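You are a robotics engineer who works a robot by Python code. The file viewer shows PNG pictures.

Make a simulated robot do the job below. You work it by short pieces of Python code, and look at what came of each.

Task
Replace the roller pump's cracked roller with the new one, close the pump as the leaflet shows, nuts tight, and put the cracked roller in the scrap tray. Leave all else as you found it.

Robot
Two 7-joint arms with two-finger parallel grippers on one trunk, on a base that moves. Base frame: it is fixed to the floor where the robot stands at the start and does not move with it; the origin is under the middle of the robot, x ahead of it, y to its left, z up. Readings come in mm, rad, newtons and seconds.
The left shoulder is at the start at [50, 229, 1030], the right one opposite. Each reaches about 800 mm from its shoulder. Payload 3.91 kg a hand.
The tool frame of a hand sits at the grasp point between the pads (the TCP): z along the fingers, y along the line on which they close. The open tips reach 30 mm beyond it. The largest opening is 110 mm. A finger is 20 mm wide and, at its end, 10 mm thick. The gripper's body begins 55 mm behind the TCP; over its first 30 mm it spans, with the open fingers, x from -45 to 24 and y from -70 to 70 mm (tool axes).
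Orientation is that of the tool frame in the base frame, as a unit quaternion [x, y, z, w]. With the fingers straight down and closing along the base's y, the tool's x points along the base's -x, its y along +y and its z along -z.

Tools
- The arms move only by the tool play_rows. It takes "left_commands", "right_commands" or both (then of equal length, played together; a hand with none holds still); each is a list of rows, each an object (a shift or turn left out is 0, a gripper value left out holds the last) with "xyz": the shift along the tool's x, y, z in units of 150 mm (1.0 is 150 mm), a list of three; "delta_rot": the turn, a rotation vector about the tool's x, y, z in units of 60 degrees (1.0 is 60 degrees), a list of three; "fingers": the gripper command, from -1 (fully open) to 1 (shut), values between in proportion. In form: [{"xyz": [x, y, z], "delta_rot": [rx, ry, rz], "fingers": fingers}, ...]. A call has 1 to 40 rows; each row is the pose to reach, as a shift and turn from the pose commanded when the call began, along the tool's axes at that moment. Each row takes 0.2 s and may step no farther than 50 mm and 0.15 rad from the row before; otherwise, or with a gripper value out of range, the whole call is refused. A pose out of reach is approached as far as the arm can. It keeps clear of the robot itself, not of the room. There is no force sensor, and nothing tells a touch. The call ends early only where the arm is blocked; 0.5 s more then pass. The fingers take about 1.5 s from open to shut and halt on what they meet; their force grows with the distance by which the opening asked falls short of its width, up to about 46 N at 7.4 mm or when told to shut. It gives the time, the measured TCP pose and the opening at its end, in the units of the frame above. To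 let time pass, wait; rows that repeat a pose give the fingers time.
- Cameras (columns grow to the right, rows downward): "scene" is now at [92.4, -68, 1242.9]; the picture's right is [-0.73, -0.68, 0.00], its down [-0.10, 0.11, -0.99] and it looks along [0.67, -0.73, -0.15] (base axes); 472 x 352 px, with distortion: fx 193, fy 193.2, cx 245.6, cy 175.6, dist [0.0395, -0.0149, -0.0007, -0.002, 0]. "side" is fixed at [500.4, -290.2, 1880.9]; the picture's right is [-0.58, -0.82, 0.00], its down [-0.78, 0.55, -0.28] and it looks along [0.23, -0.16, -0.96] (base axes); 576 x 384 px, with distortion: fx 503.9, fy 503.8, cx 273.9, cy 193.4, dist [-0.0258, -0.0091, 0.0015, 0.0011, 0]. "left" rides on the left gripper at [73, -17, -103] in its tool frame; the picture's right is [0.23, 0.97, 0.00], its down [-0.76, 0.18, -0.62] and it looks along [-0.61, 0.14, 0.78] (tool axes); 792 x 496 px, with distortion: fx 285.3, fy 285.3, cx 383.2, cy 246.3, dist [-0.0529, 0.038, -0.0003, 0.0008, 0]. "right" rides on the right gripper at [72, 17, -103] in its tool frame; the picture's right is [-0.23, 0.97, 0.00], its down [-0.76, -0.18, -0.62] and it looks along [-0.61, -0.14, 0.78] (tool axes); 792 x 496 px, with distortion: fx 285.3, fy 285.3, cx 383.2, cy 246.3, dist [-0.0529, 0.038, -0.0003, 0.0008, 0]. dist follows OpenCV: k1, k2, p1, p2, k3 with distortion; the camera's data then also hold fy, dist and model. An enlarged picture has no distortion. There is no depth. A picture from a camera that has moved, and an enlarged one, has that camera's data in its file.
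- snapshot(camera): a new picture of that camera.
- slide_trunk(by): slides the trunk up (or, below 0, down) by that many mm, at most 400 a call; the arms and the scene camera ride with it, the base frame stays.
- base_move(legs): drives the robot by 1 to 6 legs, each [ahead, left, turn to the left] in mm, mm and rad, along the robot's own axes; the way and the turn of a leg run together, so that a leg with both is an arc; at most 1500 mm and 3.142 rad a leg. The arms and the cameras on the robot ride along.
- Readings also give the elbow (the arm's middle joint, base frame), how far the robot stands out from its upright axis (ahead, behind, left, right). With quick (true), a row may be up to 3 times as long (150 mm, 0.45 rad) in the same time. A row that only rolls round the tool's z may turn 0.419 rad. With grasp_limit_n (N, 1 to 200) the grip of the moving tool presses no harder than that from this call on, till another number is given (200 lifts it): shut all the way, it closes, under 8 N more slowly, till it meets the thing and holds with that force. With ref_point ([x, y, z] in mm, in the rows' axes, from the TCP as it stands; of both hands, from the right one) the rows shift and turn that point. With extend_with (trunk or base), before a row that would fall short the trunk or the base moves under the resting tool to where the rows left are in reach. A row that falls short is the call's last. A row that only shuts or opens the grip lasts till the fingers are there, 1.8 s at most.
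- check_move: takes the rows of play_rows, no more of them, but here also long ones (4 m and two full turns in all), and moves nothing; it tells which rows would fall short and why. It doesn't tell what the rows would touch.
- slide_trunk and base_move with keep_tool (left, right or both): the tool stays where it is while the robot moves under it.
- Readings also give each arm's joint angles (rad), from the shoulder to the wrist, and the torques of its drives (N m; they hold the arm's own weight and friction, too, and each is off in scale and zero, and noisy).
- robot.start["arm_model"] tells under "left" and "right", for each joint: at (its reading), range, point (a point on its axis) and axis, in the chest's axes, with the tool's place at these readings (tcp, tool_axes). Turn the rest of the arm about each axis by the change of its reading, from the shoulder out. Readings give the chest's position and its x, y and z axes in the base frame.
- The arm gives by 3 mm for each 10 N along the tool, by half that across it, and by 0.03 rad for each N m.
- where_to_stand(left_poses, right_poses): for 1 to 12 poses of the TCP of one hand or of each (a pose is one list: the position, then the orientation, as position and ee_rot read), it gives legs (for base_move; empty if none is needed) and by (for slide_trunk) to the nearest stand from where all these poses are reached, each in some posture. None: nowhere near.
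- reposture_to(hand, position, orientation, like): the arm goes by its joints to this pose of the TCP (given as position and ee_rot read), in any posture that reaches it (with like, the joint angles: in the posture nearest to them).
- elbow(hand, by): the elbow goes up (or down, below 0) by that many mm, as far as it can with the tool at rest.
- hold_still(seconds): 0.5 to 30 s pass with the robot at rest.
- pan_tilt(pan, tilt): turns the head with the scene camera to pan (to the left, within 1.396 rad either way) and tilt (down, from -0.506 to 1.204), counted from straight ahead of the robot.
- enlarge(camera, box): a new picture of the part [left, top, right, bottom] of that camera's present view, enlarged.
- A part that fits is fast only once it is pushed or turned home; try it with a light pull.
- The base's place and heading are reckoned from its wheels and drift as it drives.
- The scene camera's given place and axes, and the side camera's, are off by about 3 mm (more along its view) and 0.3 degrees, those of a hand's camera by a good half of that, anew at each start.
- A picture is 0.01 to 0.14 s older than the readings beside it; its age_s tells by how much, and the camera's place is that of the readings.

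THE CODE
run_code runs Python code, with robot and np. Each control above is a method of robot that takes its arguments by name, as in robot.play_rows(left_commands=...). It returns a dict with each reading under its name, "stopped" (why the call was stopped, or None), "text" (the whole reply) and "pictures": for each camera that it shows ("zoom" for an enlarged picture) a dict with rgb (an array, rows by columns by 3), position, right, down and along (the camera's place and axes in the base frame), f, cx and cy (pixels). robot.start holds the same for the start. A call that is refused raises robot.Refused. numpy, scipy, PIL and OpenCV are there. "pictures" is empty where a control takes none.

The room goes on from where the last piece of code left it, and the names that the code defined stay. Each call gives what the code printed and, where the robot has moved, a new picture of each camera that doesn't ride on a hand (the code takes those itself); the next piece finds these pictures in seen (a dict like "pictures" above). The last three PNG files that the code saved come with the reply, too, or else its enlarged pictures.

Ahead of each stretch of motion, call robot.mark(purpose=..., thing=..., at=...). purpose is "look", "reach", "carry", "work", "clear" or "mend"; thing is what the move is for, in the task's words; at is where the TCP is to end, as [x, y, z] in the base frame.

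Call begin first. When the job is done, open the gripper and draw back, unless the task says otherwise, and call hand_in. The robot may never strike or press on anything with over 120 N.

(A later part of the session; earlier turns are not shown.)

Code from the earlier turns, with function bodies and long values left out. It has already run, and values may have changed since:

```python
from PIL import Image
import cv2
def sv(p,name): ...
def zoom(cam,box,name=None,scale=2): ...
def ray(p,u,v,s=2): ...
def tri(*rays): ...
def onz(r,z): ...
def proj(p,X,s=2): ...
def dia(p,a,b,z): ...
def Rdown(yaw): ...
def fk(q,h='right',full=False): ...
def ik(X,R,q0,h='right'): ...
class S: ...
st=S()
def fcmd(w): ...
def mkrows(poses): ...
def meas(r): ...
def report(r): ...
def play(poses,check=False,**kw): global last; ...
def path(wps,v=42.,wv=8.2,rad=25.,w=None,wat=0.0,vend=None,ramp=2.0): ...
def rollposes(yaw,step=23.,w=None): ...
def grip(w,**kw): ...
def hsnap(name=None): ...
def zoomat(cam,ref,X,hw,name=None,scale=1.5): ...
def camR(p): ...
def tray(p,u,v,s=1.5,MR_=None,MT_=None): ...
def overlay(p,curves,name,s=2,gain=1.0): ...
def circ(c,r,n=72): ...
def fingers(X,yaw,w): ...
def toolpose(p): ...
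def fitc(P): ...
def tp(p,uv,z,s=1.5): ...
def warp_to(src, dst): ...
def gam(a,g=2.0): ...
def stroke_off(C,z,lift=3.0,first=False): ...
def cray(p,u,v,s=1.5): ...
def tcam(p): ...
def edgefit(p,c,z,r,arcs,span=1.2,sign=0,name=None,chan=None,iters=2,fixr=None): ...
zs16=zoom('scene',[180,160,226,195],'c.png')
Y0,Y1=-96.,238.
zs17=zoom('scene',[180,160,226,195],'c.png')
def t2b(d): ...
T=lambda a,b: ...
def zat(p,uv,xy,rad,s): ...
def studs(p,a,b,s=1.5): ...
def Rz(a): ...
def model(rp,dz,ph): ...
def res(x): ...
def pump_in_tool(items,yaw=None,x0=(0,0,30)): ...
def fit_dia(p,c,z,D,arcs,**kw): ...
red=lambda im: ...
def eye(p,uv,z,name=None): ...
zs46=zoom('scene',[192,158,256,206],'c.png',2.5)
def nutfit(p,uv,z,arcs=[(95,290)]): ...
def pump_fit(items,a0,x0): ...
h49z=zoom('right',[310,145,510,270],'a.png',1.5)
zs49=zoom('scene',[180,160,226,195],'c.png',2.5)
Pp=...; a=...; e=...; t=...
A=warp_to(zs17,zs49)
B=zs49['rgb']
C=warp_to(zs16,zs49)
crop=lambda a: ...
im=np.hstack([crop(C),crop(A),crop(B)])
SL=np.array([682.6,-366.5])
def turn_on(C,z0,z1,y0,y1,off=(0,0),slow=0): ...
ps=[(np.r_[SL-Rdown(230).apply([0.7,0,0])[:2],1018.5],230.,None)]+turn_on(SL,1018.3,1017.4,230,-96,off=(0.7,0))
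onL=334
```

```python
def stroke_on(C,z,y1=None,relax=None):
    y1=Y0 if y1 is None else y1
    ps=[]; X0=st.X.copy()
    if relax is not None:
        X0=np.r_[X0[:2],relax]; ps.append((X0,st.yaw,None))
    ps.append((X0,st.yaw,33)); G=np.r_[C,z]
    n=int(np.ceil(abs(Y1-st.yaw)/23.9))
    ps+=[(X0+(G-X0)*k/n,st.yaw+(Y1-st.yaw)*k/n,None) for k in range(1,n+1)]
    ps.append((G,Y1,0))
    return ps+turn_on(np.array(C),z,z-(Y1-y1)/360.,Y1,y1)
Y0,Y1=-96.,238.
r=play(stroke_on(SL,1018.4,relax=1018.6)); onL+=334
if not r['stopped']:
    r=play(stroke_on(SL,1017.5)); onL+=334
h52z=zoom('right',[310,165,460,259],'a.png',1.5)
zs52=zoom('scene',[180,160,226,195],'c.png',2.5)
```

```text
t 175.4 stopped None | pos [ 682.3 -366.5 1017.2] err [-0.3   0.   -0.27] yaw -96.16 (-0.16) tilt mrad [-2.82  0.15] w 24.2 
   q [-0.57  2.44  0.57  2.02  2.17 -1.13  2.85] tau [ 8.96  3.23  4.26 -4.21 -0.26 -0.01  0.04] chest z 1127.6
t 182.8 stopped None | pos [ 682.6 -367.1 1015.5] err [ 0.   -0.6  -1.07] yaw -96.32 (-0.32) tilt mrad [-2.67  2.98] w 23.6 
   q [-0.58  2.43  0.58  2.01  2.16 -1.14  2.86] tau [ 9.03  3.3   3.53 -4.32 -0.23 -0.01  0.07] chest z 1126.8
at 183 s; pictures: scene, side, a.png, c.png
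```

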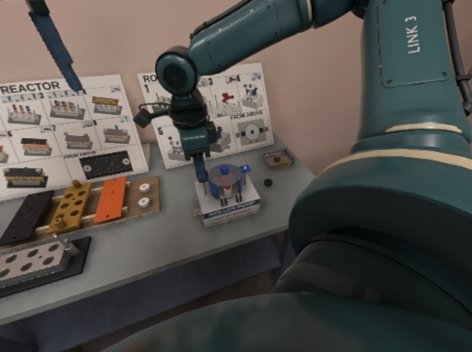

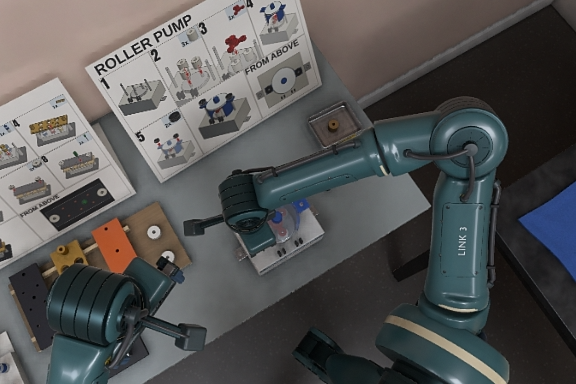

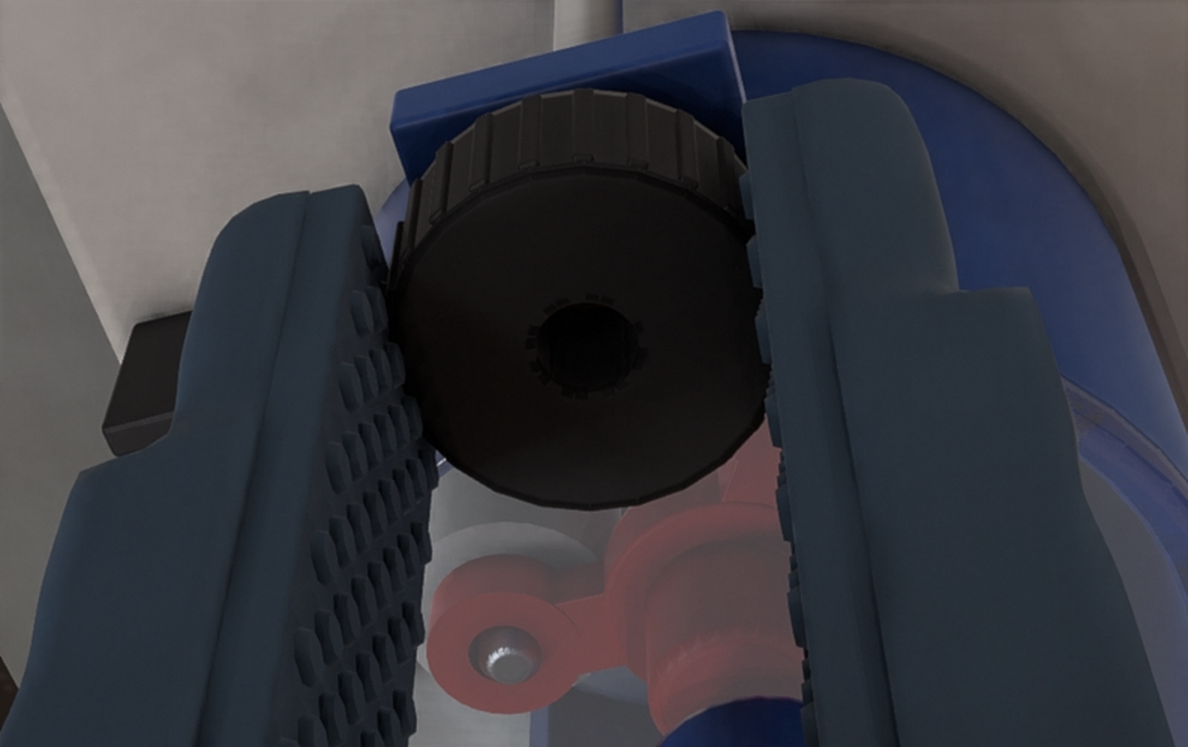

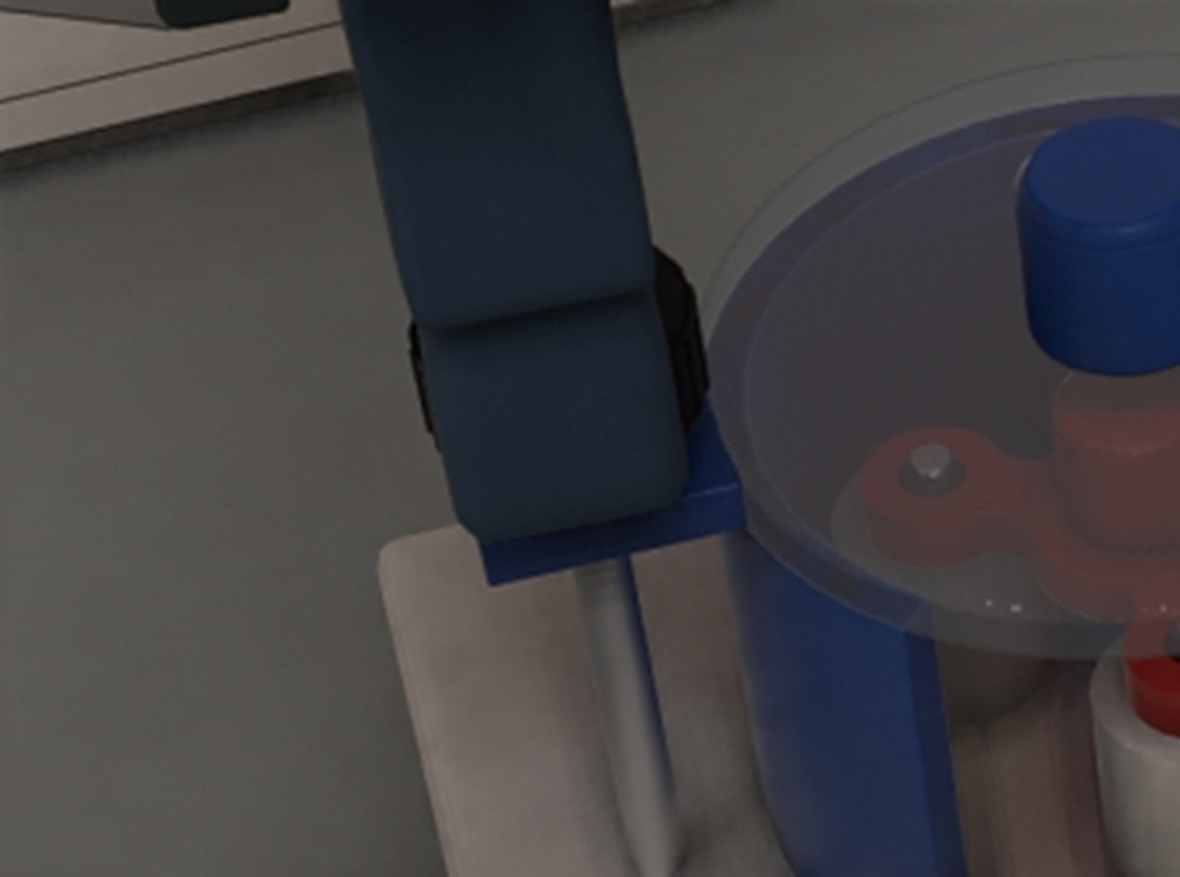

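```python
SL=np.array([682.5,-366.9])
ps=stroke_on(SL,1016.7)[:16]
r=play(ps)
h53z=zoom('right',[310,165,460,259],'b.png',1.5)
zs53=zoom('scene',[180,160,226,195])
A=warp_to(zs17,zs53); B=zs53['rgb']; C=warp_to(zs16,zs53)
im=np.hstack([crop(C),crop(A),crop(B)])
for y in range(0,im.shape[0],40): im[y,::6]=(255,255,0)
Image.fromarray(im).save('a.png')
```

```text
t 187.0 stopped None | pos [ 683.3 -367.  1017.5] err [ 0.8 -0.1  0.8] yaw 238.15 (0.15) tilt mrad [0. 0.] w 24.7 
   q [-0.9   2.21  1.03  2.02  1.93 -1.43 -2.82] tau [ 9.06  3.84  5.68 -2.93  0.03  0.02  0.05] chest z 1126.5
at 187 s; pictures: scene, side, b.png, a.png
```

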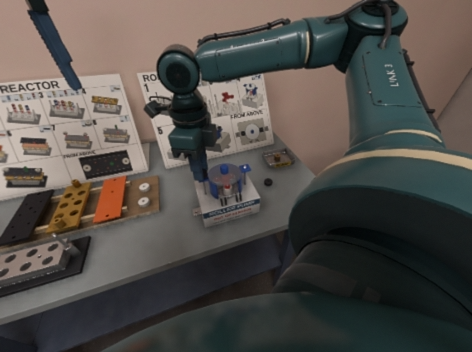

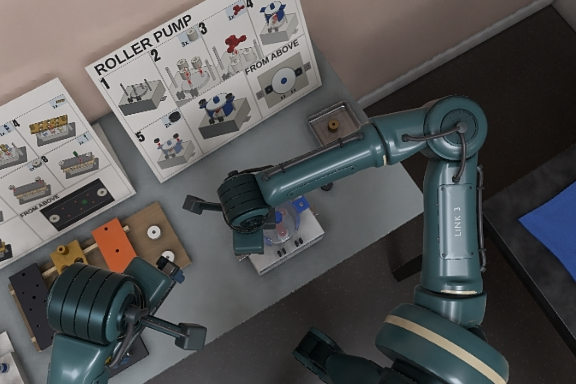

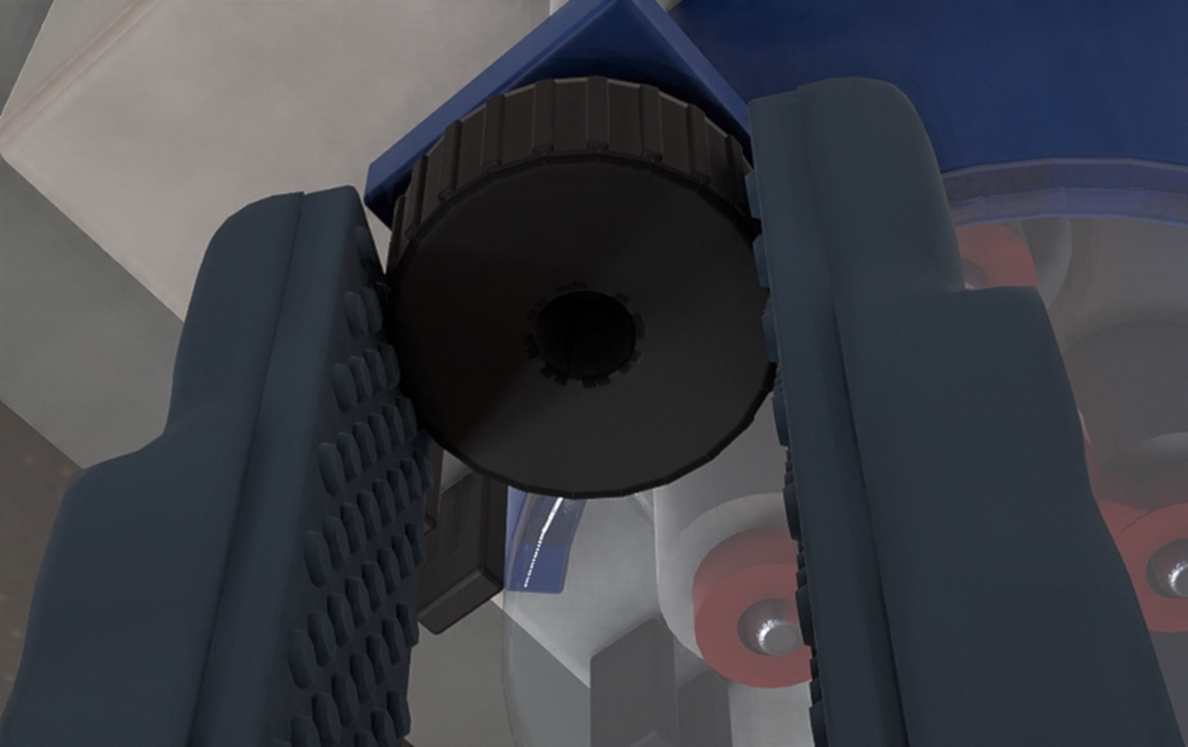

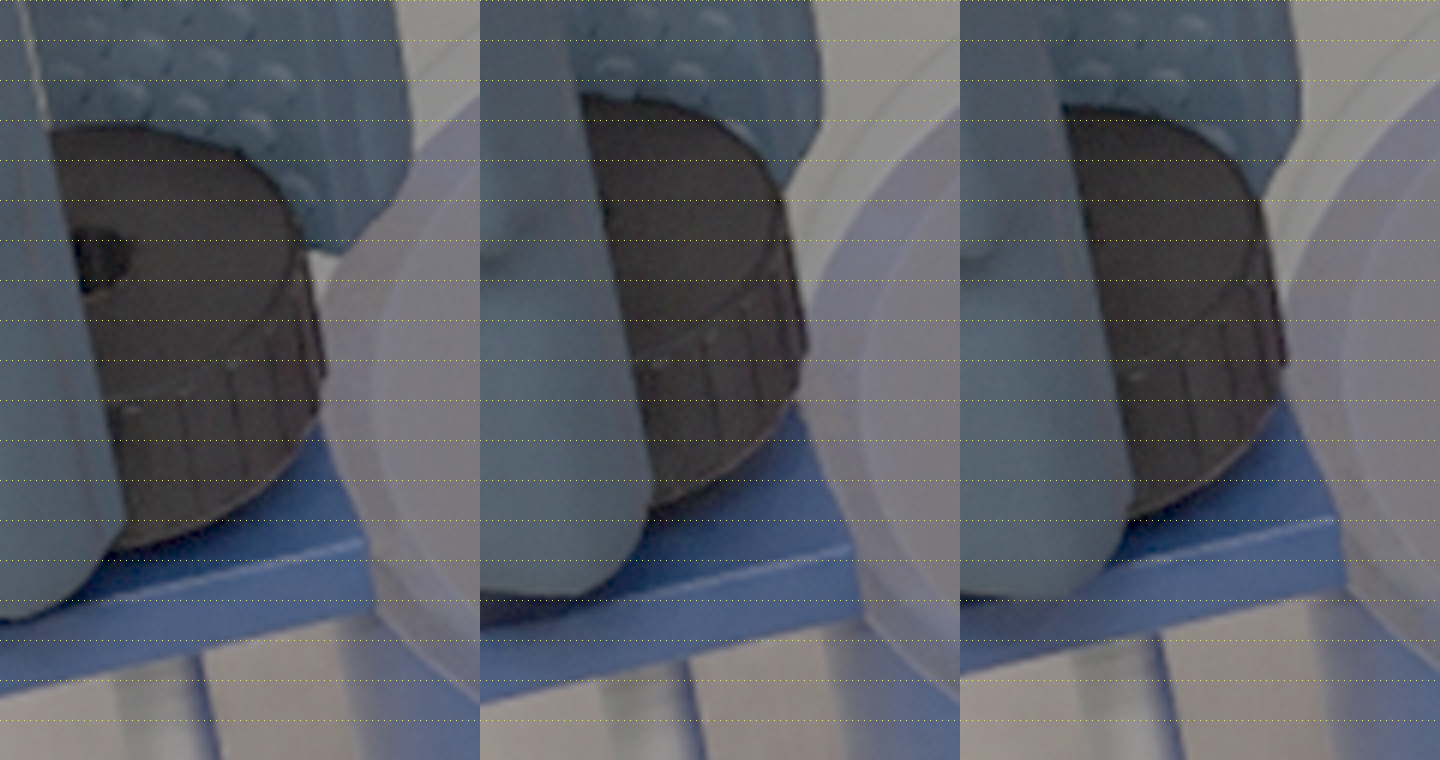

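```python
r=play(turn_on(SL,1016.7,1016.0,238,-22))
if not r['stopped'] and abs(r['right_joint torques'][6])<0.2:
    r=play(turn_on(SL,1016.0,1015.8,-22,-96))
onL+=238-st.yaw; print(onL)
h54z=zoom('right',[310,165,460,259],'b.png',1.5)
```

```text
t 189.6 stopped None | pos [ 681.5 -366.6 1017.1] err [-1.   0.3  1.1] yaw -22.26 (-0.26) tilt mrad [-2.35 -1.58] w 24.3 
   q [-0.63  2.38  0.66  2.02  2.1  -1.2   1.61] tau [ 9.13  4.89  5.28 -4.61 -0.26  0.64  0.07] chest z 1127.4
t 190.9 stopped None | pos [ 683.7 -366.5 1015.9] err [1.2 0.4 0.1] yaw -96.32 (-0.32) tilt mrad [-2.67  2.98] w 24.3 
   q [-0.58  2.42  0.59  2.02  2.15 -1.15  2.87] tau [ 9.11  4.39  4.56 -4.93 -0.19  0.56  0.06] chest z 1127.8
1336.0
at 191 s; pictures: scene, side, b.png
```

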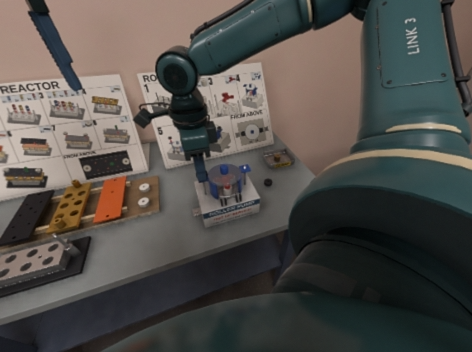

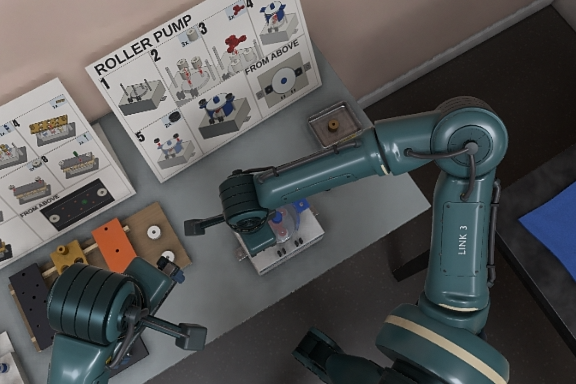

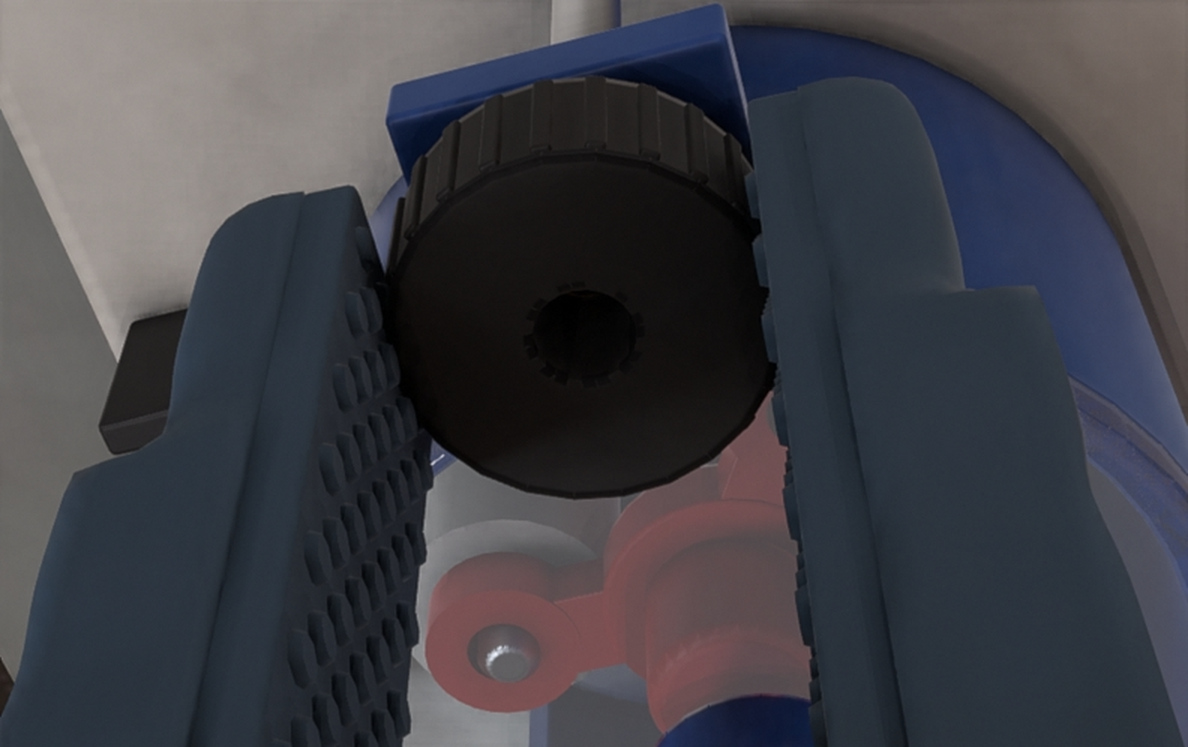

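```python
Y1=119.
r=play(stroke_on(SL,1015.8,y1=59)); onL+=60
h55z=zoom('right',[310,165,460,259],'a.png',1.5)
while not r['stopped'] and abs(r['right_joint torques'][6])<0.22 and st.yaw>-20:
    r=play([(st.X.copy(),st.yaw-20,None)]); onL+=20
print(onL)
h56z=zoom('right',[310,165,460,259],'b.png',1.5)
```

```text
t 195.0 stopped None | pos [ 683.4 -368.2 1015.9] err [ 0.9  -1.3   0.27] yaw 58.57 (-0.43) tilt mrad [-4.26 -4.68] w 24.3 
   q [-0.79  2.27  0.87  2.01  1.99 -1.34  0.27] tau [ 9.17  4.59  5.76 -3.74  0.09  0.61  0.06] chest z 1127.7
t 195.6 stopped None | pos [ 683.4 -368.4 1015.8] err [ 0.9  -1.5   0.17] yaw 39.01 (0.01) tilt mrad [-3.22  3.1 ] w 24.2 
   q [-0.74  2.29  0.82  2.02  2.01 -1.31  0.6 ] tau [ 9.05  4.23  5.26 -3.21 -0.01  0.12  0.04] chest z 1127.7
t 196.2 stopped None | pos [ 683.4 -368.5 1015.8] err [ 0.9  -1.6   0.17] yaw 18.89 (-0.11) tilt mrad [-2.3   1.65] w 24.2 
   q [-0.73  2.3   0.79  2.02  2.02 -1.29  0.94] tau [ 9.92  4.56  5.95 -4.13  0.24  0.43  0.09] chest z 1128.5
t 196.8 stopped None | pos [ 683.5 -368.6 1015.7] err [ 1.   -1.7   0.07] yaw -1.15 (-0.15) tilt mrad [0. 0.] w 24.2 
   q [-0.69  2.33  0.74  2.02  2.05 -1.25  1.28] tau [ 9.75  4.28  6.04 -4.15  0.17  0.64  0.09] chest z 1128.5
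t 197.4 stopped None | pos [ 683.5 -368.7 1015.7] err [ 1.   -1.8   0.07] yaw -21.20 (-0.20) tilt mrad [-3.56  2.7 ] w 24.2 
   q [-0.66  2.35  0.69  2.02  2.08 -1.23  1.61] tau [ 9.08  4.68  5.41 -4.07  0.07  0.67  0.09] chest z 1127.5
1476.0
at 197 s; pictures: scene, side, a.png, b.png
```

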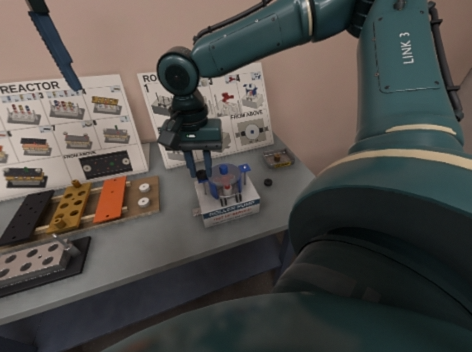

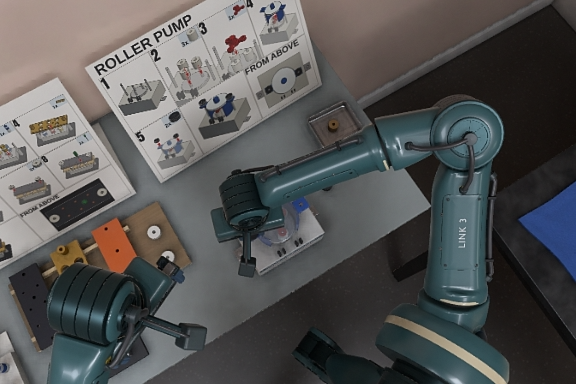

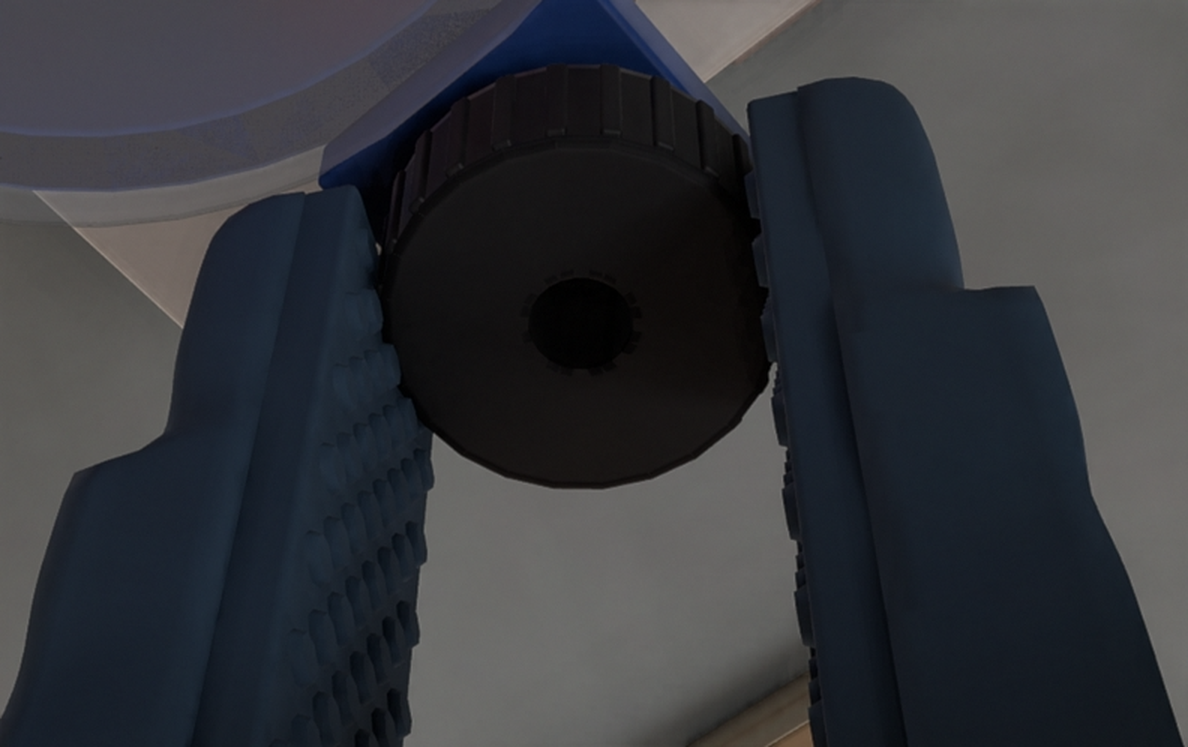

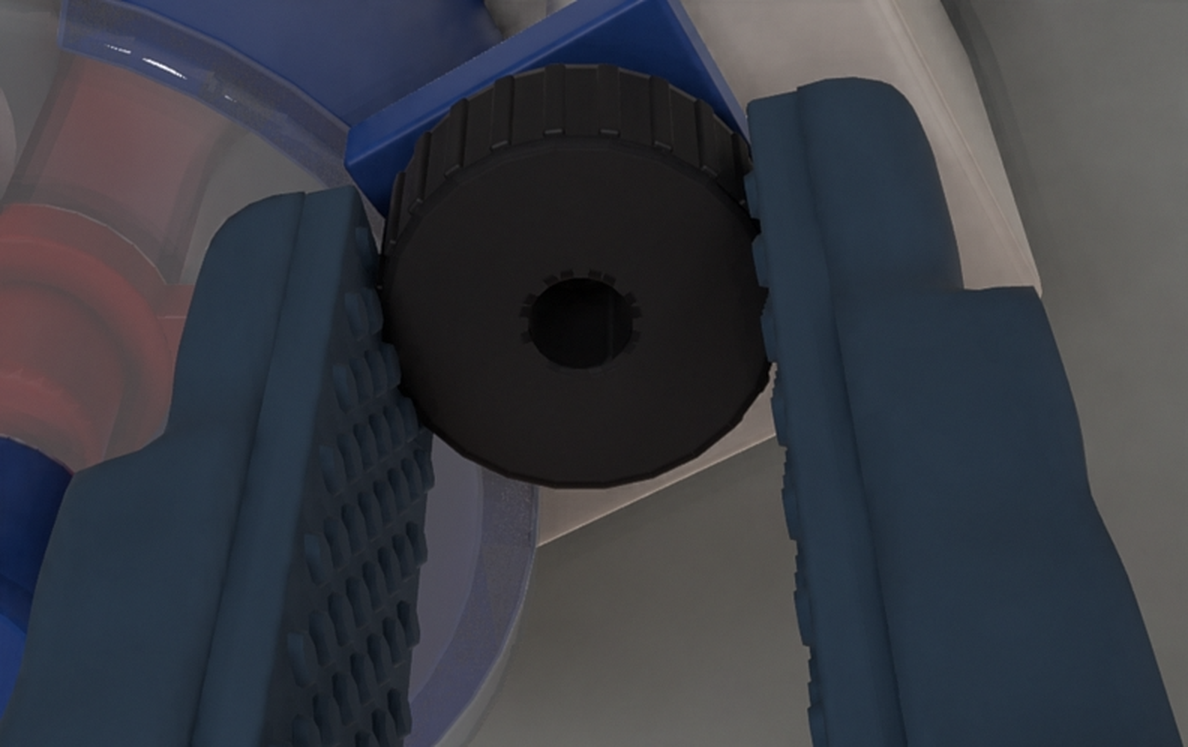

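```python
while not r['stopped'] and abs(r['right_joint torques'][6])<0.22 and st.yaw>-95:
    d=min(19,st.yaw+97); r=play([(st.X.copy(),st.yaw-d,None)]); onL+=d
print(onL)
h57z=zoom('right',[310,165,460,259],'b.png',1.5)
```

```text
t 198.0 stopped None | pos [ 683.3 -367.2 1015.6] err [ 0.8  -0.3  -0.03] yaw -40.13 (-0.13) tilt mrad [-1.19  2.57] w 24.2 
   q [-0.62  2.38  0.64  2.02  2.11 -1.19  1.92] tau [ 9.87  4.65  5.65 -4.43  0.07  0.63  0.07] chest z 1127.5
t 198.7 stopped None | pos [ 683.2 -367.2 1015.6] err [ 0.7  -0.3  -0.03] yaw -59.23 (-0.23) tilt mrad [1.98 3.48] w 24.2 
   q [-0.63  2.37  0.65  2.02  2.1  -1.19  2.26] tau [ 9.85  4.49  5.56 -4.56  0.12  0.64  0.09] chest z 1128.5
t 199.2 stopped None | pos [ 683.  -367.3 1015.5] err [ 0.5  -0.4  -0.13] yaw -77.91 (0.09) tilt mrad [2.51 3.11] w 24.2 
   q [-0.6   2.4   0.61  2.02  2.13 -1.16  2.57] tau [ 9.73  4.68  5.43 -4.41  0.09  0.62  0.11] chest z 1128.4
t 199.8 stopped None | pos [ 682.9 -367.1 1015.5] err [ 0.4  -0.2  -0.13] yaw -97.06 (-0.06) tilt mrad [ 2.65 -3.  ] w 24.2 
   q [-0.56  2.45  0.55  2.02  2.17 -1.12  2.87] tau [ 9.56  4.31  5.25 -5.02  0.1   0.56  0.14] chest z 1128.4
1552.0
at 200 s; pictures: scene, side, b.png
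```

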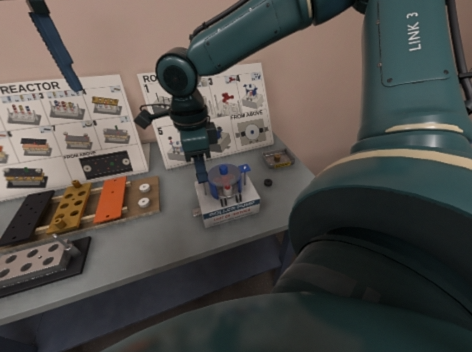

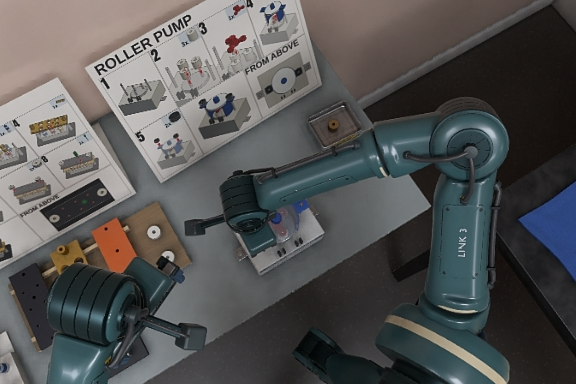

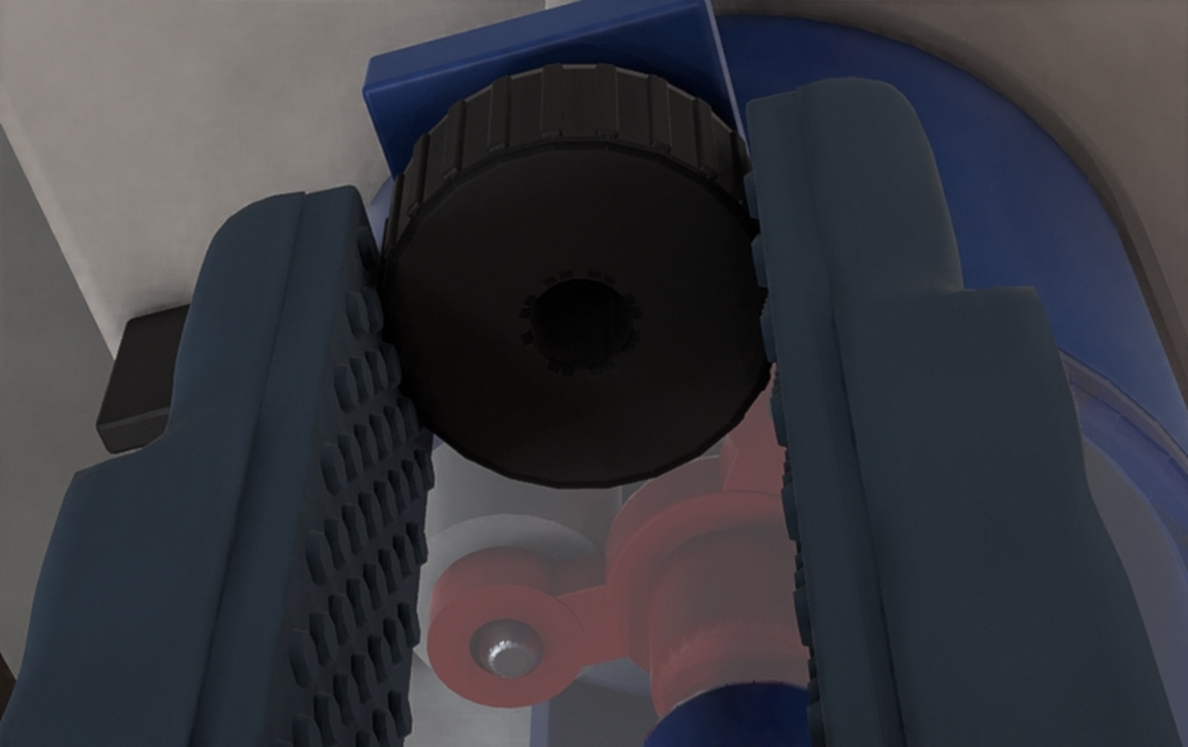

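```python
zs57=zoom('scene',[192,158,256,206],'a.png',2.5)
zs57b=zoom('scene',[222,155,268,190])
A=warp_to(zs46,zs57b); B=zs57b['rgb']
crop2=lambda a: cv2.resize(gam(a[70:330,150:320],1.6),None,fx=3.5,fy=3.5,interpolation=cv2.INTER_CUBIC)
im=np.hstack([crop2(A),crop2(B)])
for y in range(0,im.shape[0],40): im[y,::6]=(255,255,0)
Image.fromarray(im).save('b.png')
```

```text
at 200 s; pictures: a.png, b.png
```

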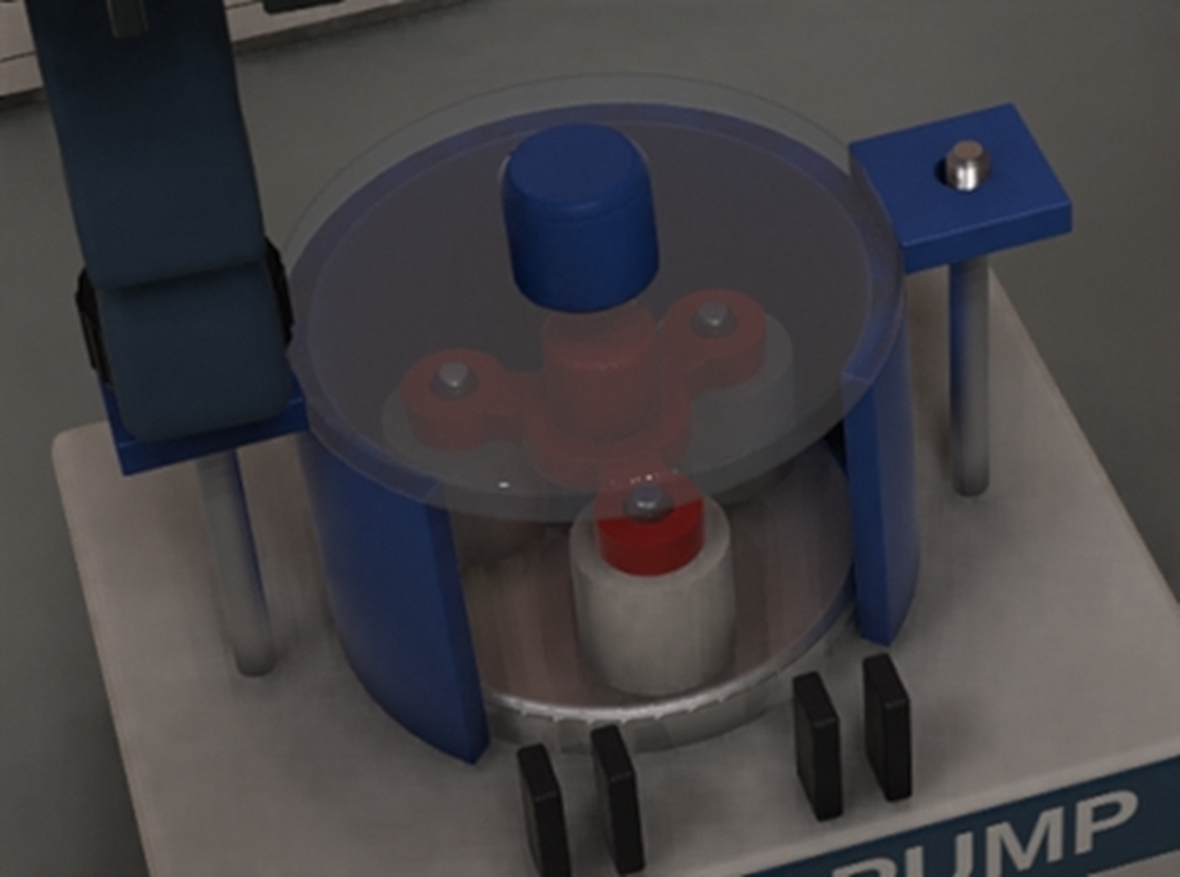

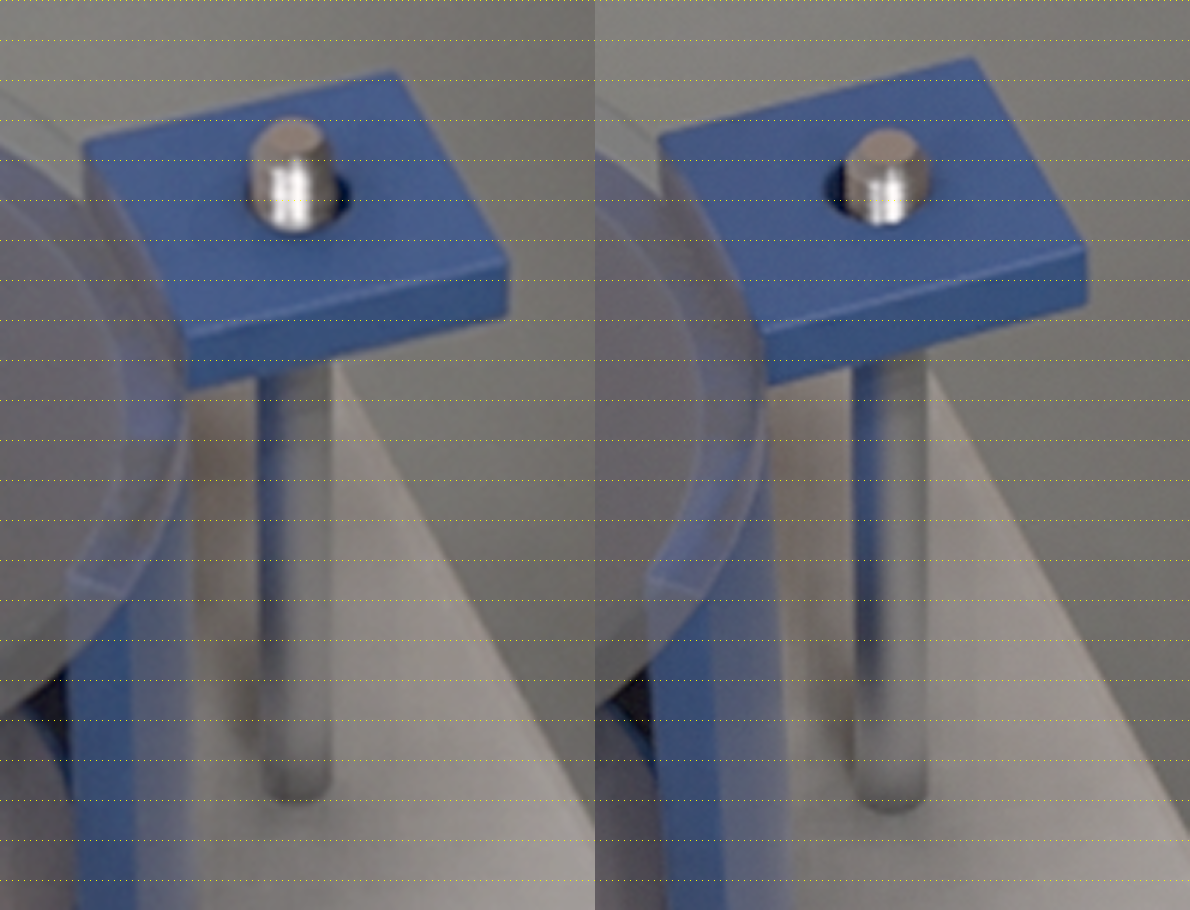

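```python
robot.mark(purpose='mend',thing='left nut',at=[682.5,-366.9,1015.8])
X0=st.X.copy()
r=play([(X0+[0,0,0.3*k/5],-97+20*k,None) for k in range(1,6)]); onL-=100; print(onL)
def cmp_right(name):
    z=zoom('scene',[222,155,268,190]); A=warp_to(zs46,z); B=z['rgb']
    im=np.hstack([crop2(A),crop2(B)])
    for y in range(0,im.shape[0],40): im[y,::6]=(255,255,0)
    Image.fromarray(im).save(name); return z
zs58=cmp_right('b.png'); h58z=zoom('right',[310,165,460,259],'a.png',1.5)
```

```text
t 201.3 stopped None | pos [ 683.3 -366.8 1015.8] err [ 0.8   0.1  -0.13] yaw 2.52 (-0.48) tilt mrad [0. 0.] w 24.3 
   q [-0.73  2.3   0.79  2.02  2.02 -1.29  1.23] tau [ 8.92  3.85  6.43 -4.18  0.06  0.45 -0.08] chest z 1128.6
1452.0
at 201 s; pictures: scene, side, b.png, a.png
```

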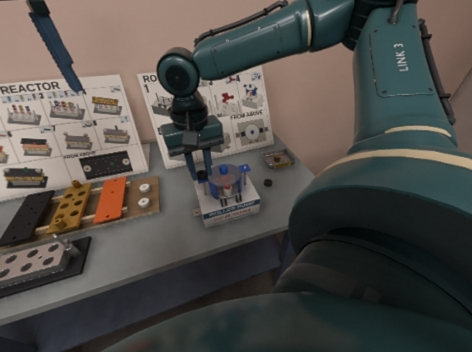

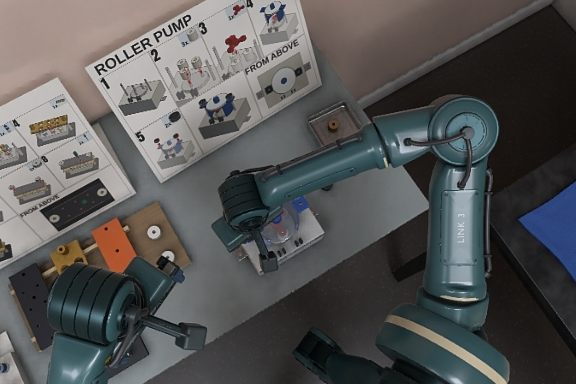

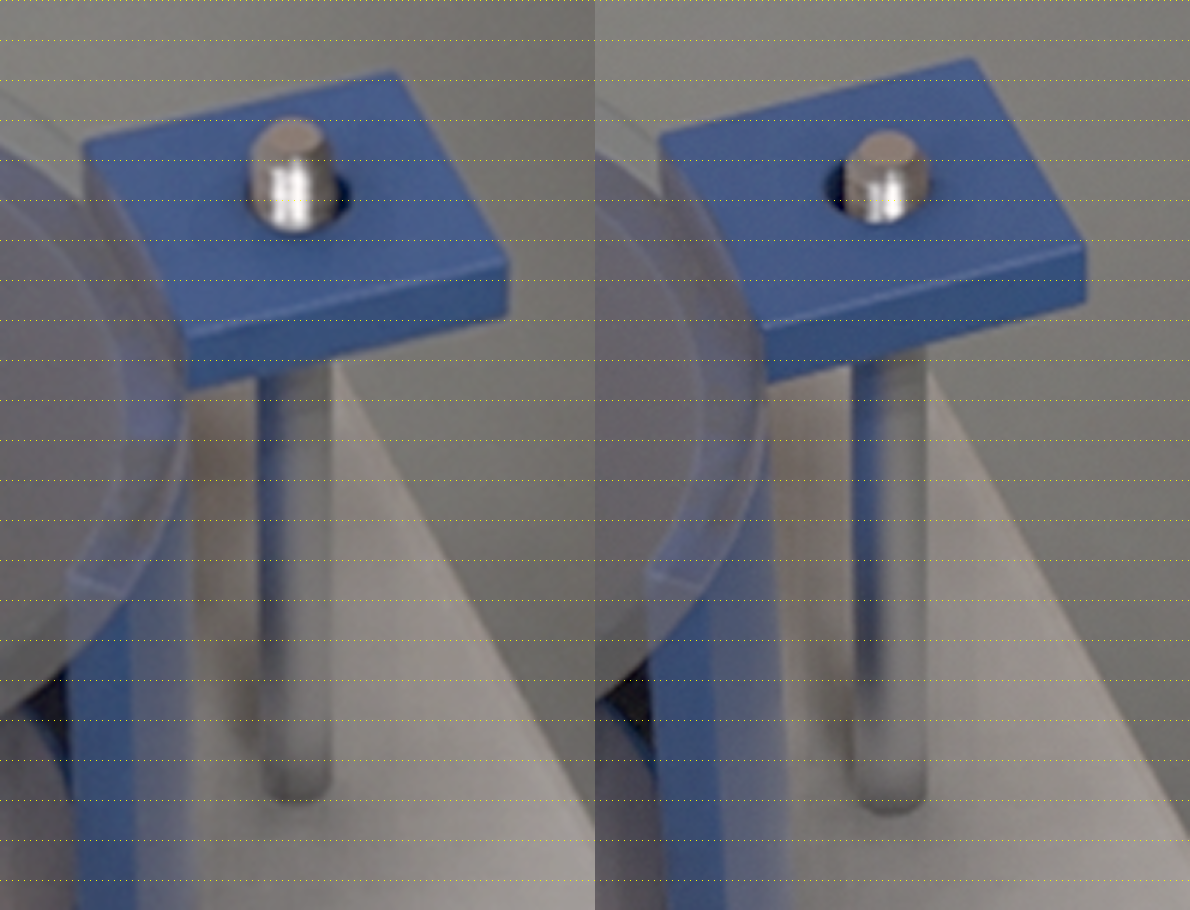

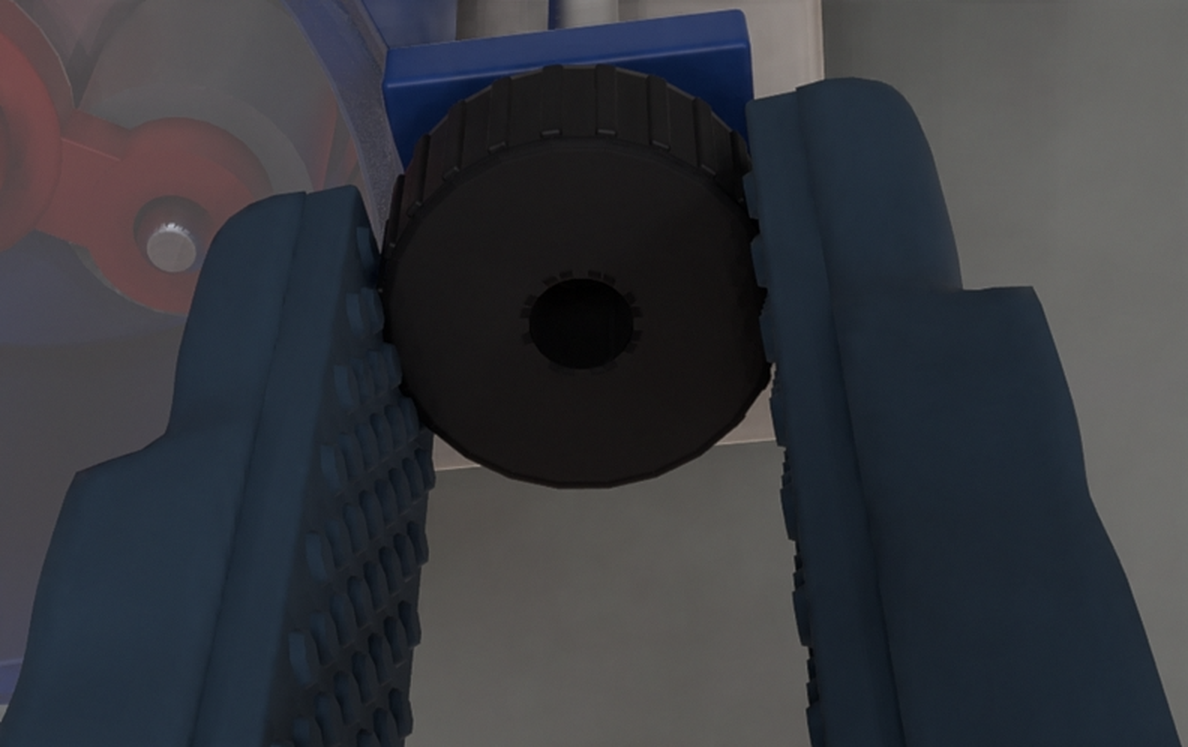

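```python
X0=st.X.copy(); y=st.yaw
r=play([(X0+[0,0,0.4*k/6],y+20*k,None) for k in range(1,7)]); onL-=120; print(onL)
zs59=cmp_right('b.png'); h59z=zoom('right',[310,165,460,259],'a.png',1.5); zs59w=zoom('scene',[192,158,256,206],'c.png',2.5)
```

```text
t 202.9 stopped None | pos [ 683.4 -367.4 1015.8] err [ 0.9  -0.5  -0.53] yaw 122.61 (-0.39) tilt mrad [ 0.79 -2.72] w 24.3 
   q [-0.86  2.23  0.97  2.02  1.94 -1.4  -0.81] tau [ 9.57  4.02  6.74 -4.34 -0.4   0.55 -0.07] chest z 1125.6
1332.0
at 203 s; pictures: scene, side, b.png, a.png, c.png
```

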